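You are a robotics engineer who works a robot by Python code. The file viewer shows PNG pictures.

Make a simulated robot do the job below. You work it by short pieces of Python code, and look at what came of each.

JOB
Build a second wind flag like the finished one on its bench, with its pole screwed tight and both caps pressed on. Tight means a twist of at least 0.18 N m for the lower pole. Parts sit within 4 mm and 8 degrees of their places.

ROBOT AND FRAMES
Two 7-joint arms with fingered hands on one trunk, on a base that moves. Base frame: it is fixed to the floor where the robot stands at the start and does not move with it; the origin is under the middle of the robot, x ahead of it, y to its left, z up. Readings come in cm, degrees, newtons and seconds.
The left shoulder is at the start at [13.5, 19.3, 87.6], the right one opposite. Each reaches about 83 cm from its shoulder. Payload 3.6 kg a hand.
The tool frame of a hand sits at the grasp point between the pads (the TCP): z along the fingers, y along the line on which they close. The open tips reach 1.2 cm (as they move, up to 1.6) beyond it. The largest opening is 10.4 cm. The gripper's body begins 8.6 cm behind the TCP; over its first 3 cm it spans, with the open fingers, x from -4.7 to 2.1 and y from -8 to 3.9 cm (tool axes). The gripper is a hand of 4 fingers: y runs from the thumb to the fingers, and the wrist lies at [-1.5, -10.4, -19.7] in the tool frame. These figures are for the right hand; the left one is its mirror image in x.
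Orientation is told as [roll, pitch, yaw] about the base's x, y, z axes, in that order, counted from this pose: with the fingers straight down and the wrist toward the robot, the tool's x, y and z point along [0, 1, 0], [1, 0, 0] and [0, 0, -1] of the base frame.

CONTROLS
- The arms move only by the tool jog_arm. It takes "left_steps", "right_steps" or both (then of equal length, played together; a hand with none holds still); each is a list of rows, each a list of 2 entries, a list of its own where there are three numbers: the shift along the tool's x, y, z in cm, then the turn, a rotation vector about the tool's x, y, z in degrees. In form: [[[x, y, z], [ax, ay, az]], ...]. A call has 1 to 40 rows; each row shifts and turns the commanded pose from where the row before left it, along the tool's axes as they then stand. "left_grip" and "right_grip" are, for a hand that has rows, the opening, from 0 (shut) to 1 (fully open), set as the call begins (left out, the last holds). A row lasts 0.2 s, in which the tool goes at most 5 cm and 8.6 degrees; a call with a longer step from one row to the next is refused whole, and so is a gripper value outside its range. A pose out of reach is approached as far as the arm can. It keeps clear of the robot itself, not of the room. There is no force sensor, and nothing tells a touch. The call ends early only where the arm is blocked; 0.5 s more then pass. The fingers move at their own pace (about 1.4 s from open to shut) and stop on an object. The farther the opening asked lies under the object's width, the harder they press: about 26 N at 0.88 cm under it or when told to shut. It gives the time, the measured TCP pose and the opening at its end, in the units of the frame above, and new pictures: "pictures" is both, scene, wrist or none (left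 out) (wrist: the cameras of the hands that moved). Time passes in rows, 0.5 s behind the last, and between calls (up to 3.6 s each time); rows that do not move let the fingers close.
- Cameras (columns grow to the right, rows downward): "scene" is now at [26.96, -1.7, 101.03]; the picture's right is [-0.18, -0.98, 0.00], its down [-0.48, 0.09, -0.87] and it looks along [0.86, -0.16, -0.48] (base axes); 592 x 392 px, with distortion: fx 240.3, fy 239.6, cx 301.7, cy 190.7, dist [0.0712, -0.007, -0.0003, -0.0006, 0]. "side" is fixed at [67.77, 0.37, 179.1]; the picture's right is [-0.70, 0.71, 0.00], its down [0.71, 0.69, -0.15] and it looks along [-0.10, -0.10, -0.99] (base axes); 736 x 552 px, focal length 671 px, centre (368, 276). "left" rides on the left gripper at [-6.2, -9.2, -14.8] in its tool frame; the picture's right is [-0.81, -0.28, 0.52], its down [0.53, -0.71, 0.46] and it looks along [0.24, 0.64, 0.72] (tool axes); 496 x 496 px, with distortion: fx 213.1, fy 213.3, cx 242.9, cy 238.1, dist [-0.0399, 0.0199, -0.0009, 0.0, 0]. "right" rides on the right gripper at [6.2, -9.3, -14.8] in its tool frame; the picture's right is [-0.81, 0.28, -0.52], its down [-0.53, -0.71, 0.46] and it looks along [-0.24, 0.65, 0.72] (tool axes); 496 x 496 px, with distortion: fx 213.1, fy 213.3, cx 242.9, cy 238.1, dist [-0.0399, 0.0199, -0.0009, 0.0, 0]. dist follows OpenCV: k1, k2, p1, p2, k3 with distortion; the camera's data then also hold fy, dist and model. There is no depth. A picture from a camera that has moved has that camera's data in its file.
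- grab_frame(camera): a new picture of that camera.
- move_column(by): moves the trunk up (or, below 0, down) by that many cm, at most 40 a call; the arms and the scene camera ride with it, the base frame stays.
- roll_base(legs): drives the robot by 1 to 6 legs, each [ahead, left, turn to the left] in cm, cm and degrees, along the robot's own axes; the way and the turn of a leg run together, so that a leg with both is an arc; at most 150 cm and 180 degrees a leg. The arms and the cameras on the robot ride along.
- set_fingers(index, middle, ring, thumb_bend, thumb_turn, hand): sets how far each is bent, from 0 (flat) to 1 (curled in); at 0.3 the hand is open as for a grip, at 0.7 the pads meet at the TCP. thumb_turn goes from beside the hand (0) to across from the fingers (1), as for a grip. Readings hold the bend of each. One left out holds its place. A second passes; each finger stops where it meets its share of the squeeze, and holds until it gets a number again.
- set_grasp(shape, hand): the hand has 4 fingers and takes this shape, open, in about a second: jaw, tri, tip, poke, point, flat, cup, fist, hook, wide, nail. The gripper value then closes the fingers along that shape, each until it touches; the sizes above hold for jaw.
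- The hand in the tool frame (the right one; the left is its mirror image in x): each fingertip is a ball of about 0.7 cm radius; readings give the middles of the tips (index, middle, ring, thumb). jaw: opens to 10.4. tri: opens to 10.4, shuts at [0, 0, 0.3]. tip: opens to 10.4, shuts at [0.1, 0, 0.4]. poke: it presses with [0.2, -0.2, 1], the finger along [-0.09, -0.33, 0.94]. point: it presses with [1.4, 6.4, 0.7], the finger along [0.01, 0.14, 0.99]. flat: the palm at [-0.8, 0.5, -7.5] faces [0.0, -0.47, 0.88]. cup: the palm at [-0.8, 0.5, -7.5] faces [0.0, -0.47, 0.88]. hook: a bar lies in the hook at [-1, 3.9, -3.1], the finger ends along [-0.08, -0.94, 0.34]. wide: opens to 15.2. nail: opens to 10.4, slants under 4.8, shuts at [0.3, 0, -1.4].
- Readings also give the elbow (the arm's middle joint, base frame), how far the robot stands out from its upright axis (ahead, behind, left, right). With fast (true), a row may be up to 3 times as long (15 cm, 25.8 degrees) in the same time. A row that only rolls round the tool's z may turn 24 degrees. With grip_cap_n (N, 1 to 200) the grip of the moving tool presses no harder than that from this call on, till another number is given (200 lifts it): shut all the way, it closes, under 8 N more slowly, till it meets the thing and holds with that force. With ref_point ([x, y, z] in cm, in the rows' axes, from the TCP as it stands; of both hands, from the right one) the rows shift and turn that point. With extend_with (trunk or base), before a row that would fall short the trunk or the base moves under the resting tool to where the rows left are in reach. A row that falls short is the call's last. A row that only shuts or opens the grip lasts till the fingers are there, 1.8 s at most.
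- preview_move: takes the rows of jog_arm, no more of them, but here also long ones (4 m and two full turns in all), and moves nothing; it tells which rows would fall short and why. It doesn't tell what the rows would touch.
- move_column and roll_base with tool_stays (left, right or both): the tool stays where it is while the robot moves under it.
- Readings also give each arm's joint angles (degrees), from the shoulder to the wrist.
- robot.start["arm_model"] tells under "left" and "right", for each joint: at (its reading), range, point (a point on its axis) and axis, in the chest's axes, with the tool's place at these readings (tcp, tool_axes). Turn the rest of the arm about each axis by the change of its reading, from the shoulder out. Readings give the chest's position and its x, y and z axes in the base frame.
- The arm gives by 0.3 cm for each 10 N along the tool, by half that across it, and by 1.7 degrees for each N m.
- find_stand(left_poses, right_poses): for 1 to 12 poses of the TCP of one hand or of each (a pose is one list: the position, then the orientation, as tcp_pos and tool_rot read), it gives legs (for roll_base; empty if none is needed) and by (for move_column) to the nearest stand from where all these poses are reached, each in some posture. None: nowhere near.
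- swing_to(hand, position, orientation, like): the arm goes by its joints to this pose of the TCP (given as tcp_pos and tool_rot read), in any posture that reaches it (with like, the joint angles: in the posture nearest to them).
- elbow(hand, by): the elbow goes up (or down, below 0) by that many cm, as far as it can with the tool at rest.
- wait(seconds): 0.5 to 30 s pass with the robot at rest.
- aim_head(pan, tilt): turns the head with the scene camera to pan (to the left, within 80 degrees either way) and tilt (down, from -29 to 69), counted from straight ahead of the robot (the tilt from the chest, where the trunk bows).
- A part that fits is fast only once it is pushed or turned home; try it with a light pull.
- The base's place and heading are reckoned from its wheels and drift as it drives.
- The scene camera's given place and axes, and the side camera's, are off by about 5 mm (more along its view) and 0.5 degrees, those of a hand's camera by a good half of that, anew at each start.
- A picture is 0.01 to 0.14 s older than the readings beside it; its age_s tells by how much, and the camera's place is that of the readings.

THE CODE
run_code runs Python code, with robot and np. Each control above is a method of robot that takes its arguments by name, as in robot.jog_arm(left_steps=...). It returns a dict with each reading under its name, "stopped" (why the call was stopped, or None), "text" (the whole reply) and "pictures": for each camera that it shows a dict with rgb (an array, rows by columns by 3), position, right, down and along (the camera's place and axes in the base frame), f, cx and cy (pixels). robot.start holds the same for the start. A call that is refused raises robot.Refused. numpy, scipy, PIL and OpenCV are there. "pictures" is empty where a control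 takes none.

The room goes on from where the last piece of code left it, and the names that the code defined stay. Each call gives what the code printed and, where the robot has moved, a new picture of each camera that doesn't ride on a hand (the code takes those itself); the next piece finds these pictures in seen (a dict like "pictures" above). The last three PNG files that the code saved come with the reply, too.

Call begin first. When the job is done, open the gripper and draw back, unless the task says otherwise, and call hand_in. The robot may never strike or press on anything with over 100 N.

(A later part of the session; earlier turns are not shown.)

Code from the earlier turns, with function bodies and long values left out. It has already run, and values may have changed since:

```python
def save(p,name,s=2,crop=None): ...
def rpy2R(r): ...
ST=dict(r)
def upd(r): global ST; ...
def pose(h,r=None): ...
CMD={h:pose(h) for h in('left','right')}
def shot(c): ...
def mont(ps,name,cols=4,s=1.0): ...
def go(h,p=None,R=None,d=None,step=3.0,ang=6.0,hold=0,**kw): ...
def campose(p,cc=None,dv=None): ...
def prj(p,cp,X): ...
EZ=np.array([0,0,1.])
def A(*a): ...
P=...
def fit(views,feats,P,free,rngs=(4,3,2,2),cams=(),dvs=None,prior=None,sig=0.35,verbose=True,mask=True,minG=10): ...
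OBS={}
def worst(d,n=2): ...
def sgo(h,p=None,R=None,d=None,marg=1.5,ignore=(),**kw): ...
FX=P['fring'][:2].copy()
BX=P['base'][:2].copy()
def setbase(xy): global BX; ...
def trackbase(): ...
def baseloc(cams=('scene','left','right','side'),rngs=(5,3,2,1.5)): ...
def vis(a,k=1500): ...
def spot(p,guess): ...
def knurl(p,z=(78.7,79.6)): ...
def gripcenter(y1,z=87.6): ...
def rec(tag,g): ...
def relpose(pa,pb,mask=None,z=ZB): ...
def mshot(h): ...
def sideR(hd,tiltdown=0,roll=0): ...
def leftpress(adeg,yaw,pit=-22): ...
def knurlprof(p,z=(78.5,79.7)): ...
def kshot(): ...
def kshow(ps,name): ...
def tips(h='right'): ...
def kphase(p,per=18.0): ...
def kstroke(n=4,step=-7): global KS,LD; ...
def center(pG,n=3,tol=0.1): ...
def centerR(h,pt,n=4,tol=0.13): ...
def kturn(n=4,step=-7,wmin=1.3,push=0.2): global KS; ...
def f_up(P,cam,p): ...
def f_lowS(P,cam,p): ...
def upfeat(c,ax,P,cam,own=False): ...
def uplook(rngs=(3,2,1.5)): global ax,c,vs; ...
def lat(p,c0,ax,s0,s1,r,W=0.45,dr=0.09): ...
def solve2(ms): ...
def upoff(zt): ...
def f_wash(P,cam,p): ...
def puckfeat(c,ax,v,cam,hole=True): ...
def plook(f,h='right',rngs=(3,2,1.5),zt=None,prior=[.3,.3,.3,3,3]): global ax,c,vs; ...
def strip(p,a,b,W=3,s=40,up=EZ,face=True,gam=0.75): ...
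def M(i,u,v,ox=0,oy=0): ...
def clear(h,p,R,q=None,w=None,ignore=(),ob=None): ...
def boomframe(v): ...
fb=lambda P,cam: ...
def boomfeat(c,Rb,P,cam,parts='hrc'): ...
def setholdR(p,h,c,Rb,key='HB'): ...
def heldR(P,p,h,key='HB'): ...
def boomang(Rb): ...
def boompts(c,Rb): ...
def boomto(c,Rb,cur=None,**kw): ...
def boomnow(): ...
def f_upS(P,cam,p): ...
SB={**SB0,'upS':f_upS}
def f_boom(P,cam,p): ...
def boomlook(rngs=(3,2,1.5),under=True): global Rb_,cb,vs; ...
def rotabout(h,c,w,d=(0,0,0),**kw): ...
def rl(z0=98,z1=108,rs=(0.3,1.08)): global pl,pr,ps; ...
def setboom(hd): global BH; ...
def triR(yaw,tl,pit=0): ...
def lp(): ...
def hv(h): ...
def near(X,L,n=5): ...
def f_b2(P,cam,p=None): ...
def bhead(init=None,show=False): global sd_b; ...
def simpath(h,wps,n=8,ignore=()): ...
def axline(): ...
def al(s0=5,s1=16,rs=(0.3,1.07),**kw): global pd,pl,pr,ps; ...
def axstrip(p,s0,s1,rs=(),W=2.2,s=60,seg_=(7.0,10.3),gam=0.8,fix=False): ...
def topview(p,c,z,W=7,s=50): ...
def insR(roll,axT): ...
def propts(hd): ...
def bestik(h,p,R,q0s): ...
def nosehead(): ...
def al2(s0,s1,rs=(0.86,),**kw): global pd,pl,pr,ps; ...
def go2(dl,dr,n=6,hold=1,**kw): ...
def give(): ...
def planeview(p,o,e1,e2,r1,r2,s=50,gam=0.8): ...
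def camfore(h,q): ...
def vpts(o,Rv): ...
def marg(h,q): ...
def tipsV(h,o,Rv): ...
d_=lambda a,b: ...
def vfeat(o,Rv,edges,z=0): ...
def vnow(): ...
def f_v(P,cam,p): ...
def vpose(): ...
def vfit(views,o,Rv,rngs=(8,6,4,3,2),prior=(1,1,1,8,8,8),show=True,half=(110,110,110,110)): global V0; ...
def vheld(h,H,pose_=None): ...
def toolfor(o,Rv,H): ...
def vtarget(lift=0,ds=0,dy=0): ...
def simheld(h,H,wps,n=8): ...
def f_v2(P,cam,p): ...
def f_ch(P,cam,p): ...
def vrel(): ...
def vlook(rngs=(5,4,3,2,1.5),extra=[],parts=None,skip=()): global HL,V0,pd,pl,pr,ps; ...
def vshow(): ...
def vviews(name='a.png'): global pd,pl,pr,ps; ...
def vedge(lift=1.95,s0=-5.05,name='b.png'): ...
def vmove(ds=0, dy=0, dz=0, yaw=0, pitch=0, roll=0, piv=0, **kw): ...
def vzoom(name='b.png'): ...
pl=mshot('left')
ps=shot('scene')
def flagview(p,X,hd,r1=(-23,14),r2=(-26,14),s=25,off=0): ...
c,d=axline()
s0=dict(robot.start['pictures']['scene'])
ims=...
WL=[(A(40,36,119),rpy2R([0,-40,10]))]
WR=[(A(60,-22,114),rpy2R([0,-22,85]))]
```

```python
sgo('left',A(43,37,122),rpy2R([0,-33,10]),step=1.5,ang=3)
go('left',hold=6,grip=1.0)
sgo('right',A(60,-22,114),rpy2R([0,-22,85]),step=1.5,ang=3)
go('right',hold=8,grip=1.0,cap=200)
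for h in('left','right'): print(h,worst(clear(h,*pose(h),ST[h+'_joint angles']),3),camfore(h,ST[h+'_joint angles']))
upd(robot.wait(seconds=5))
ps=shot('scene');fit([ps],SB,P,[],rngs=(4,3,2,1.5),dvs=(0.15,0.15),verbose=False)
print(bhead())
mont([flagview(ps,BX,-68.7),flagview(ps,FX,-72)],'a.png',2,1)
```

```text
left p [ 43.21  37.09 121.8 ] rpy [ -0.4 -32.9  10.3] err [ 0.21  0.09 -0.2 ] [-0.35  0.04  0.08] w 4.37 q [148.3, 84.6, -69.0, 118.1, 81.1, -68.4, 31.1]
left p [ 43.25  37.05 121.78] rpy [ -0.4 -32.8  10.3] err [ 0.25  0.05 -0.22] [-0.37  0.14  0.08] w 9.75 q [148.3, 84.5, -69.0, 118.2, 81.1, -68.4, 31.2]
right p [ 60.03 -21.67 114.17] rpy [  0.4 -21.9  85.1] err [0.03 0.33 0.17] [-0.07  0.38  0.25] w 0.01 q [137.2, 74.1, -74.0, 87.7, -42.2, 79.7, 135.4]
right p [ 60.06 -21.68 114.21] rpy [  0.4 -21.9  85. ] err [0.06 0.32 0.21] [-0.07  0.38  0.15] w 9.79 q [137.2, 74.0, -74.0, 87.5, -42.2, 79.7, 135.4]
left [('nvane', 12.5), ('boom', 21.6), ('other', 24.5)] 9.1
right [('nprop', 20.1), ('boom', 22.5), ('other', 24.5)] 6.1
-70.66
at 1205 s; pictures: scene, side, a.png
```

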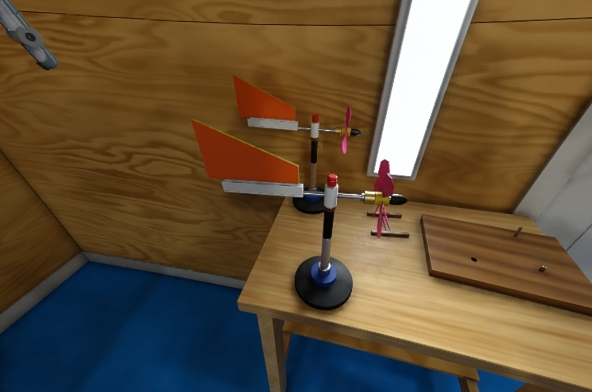

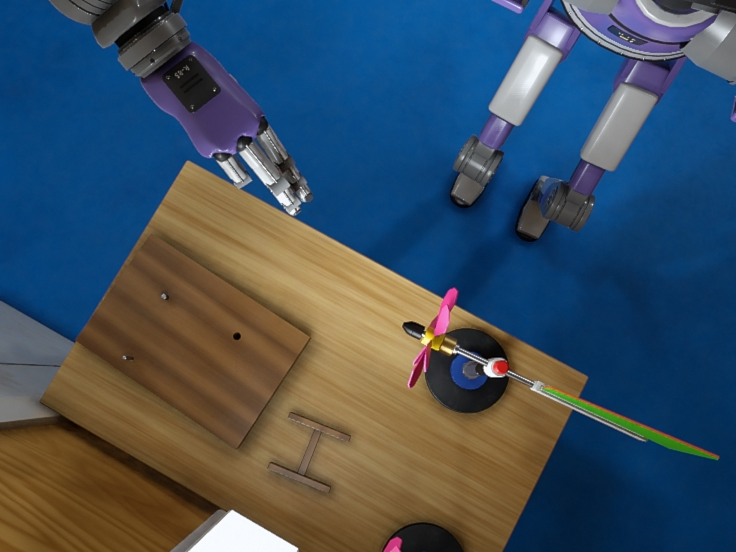

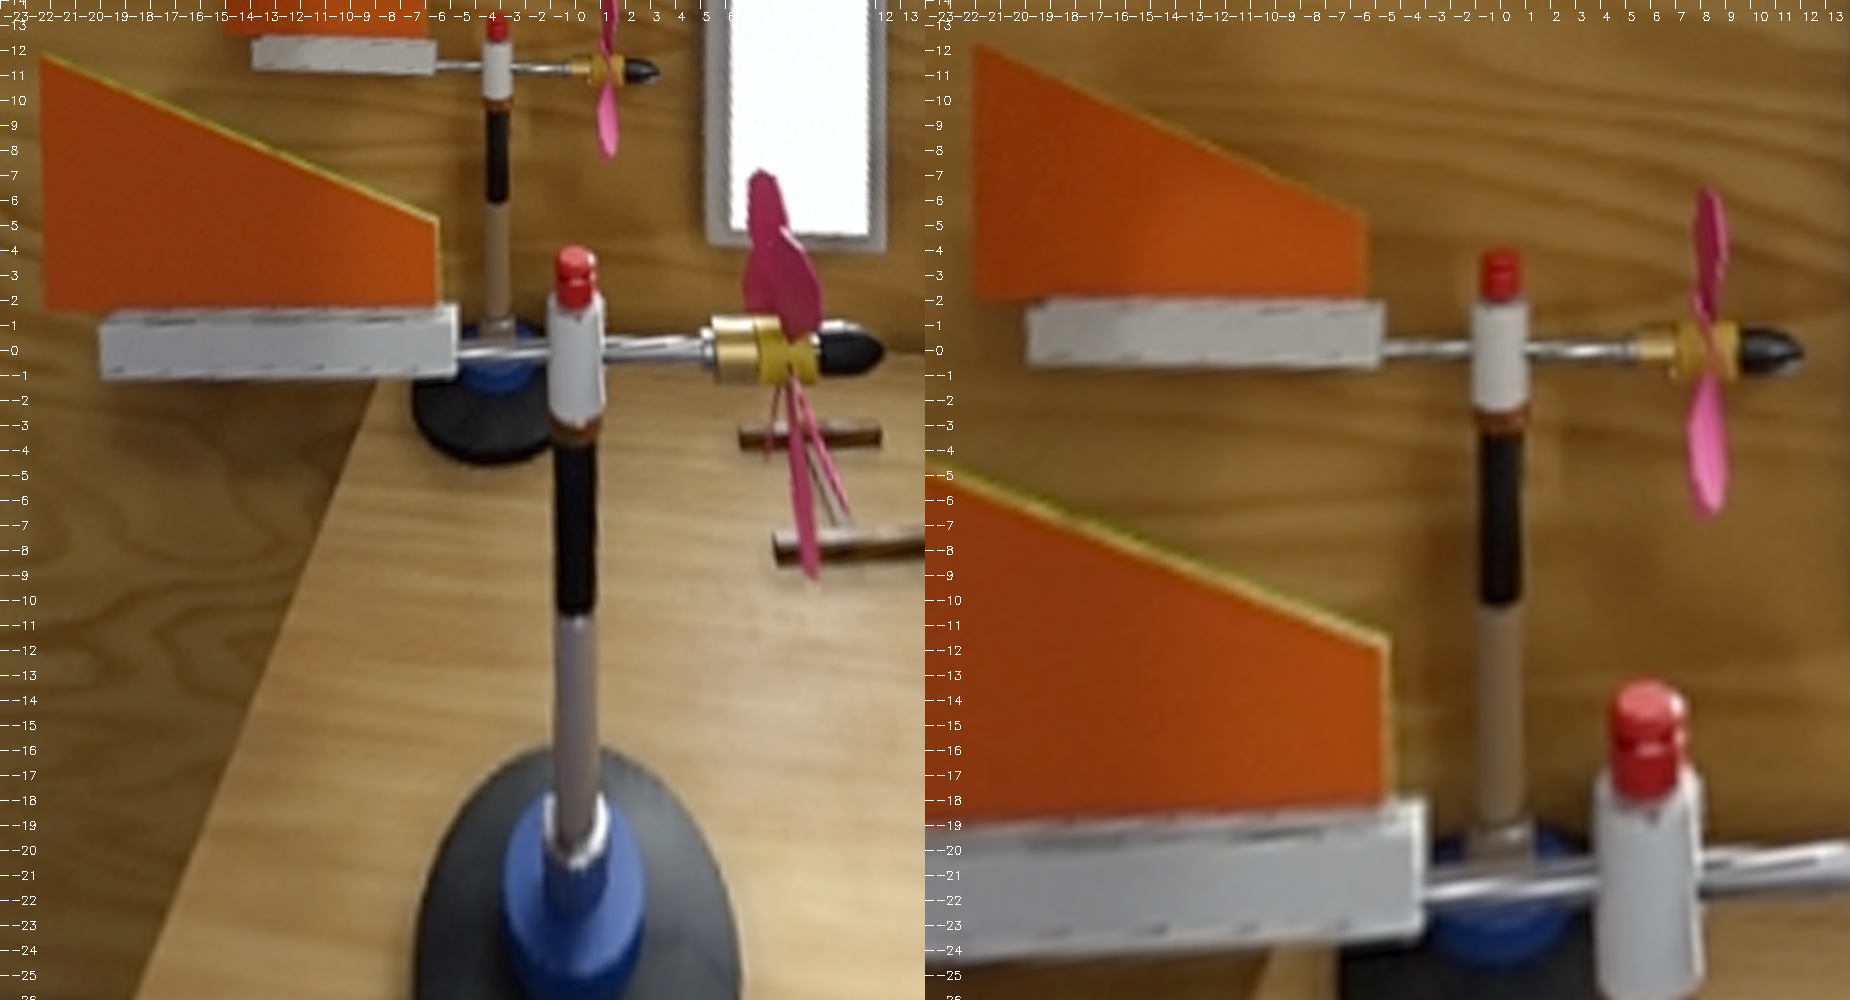

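```python
allp={}
def walk(n,v,dep=0):
    if isinstance(v,dict) and 'rgb' in v and 'cam' in v: allp.setdefault(id(v),(n,v))
    elif dep<2 and isinstance(v,(list,tuple)) and len(v)<200:
        for i,x in enumerate(v): walk(f'{n}[{i}]',x,dep+1)
    elif dep<2 and isinstance(v,dict) and len(v)<60:
        for i,x in v.items(): walk(f'{n}[{i!r}]',x,dep+1)
for k,v in list(globals().items()):
    if k!='allp': walk(k,v)
XN=A(FX[0],FX[1],98.95)+hv(-72)*8
L=[]
for n,p in allp.values():
    try:
        cp=campose(p);uv=prj(p,cp,XN[None])[0];H_,W_=p['rgb'].shape[:2]
        rel=(cp[0]-XN)@np.c_[hv(-72),np.cross(EZ,hv(-72)),EZ]
        if 20<uv[0]<W_-20 and 20<uv[1]<H_-20 and (XN-cp[0])@cp[1][:,2]>0: L.append((np.linalg.norm(rel),n,p,rel))
    except Exception as e: pass
L.sort(key=lambda x:x[0])
for x in L[:12]: print(round(x[0],1),x[1],x[2]['cam'],x[3].round(1),'dv' in x[2])
mont([flagview(x[2],FX,-72,r1=(-6,14),r2=(-3,4.5),s=45) for x in L[:10]],'a.png',2,1)
```

```text
31.3 CAL[19] left [ -5.  -30.8   2.2] True
34.4 CAL[18] left [ -4.3 -33.6   6. ] True
34.7 p0_ left [-16.5 -30.4   2.1] True
34.7 p2 left [-16.5 -30.4   2. ] True
34.7 vs[1] left [-16.5 -30.4   2. ] True
34.7 l left [-16.5 -30.5   2. ] True
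38.7 LOG[3][0] right [ -7.4 -37.9   3.3] True
39.3 LOG[2][0] right [ -5.8 -38.8   3.3] True
39.3 CAL[22] left [  6.3 -38.8   2.4] True
39.9 LOG[1][0] right [ -3.9 -39.5   3.3] True
39.9 LOG[0][0] right [ -2.1 -39.7   3.4] True
40.2 CAL[23] left [ 15.6 -37.    2. ] True
at 1205 s; pictures: a.png
```

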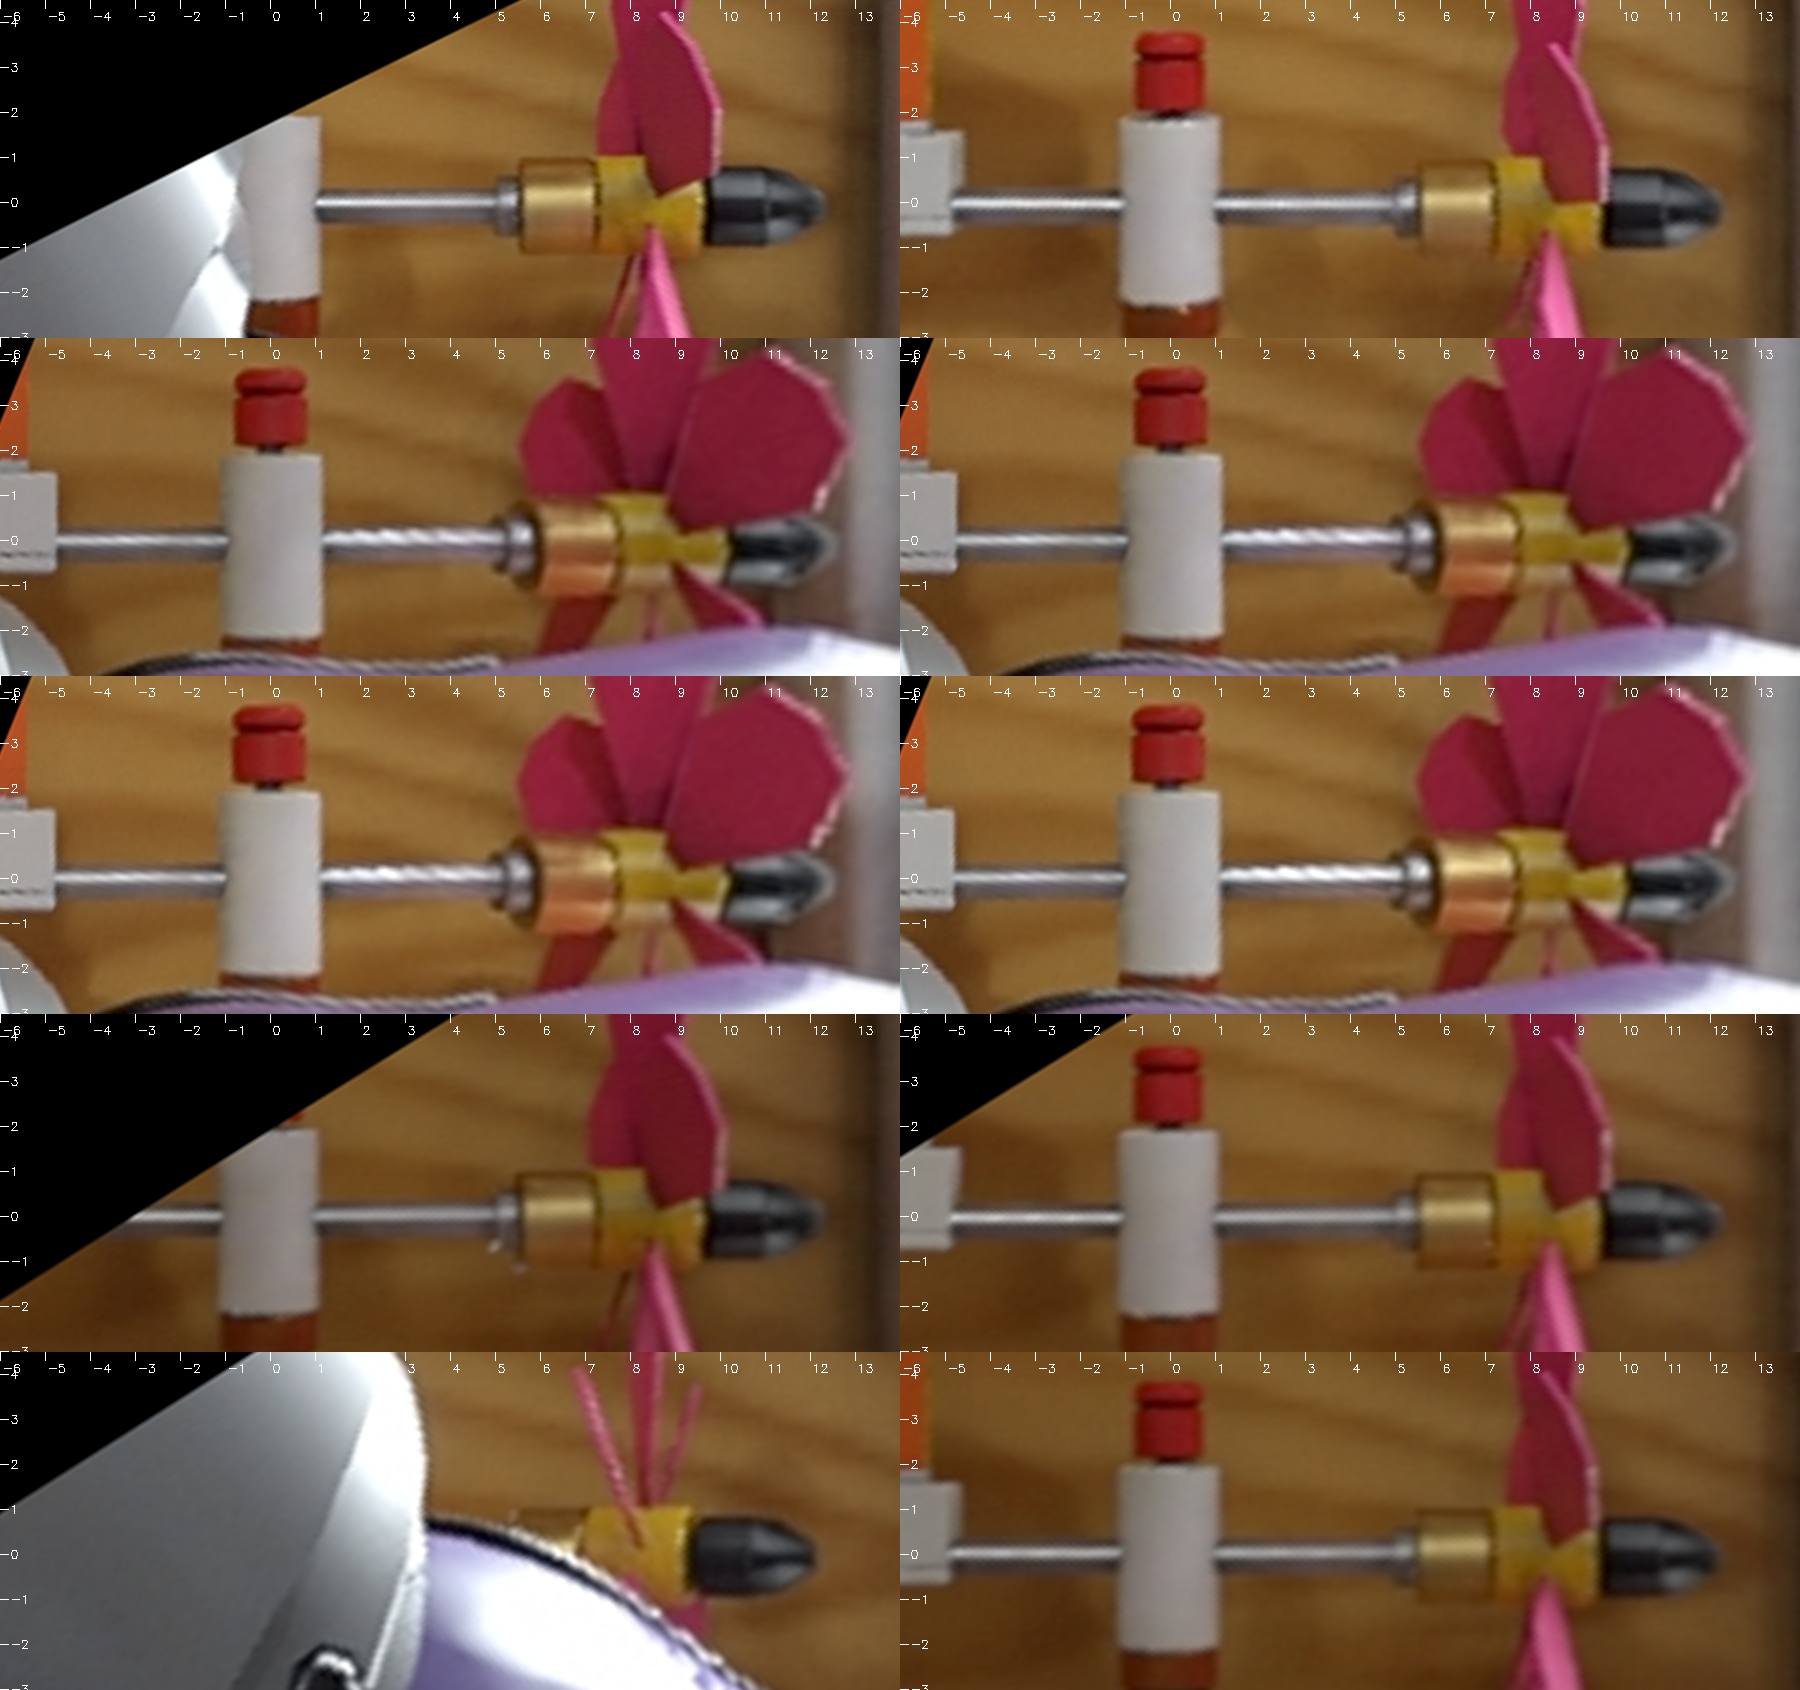

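Request:
hand_in()

```text
Handed in.
```

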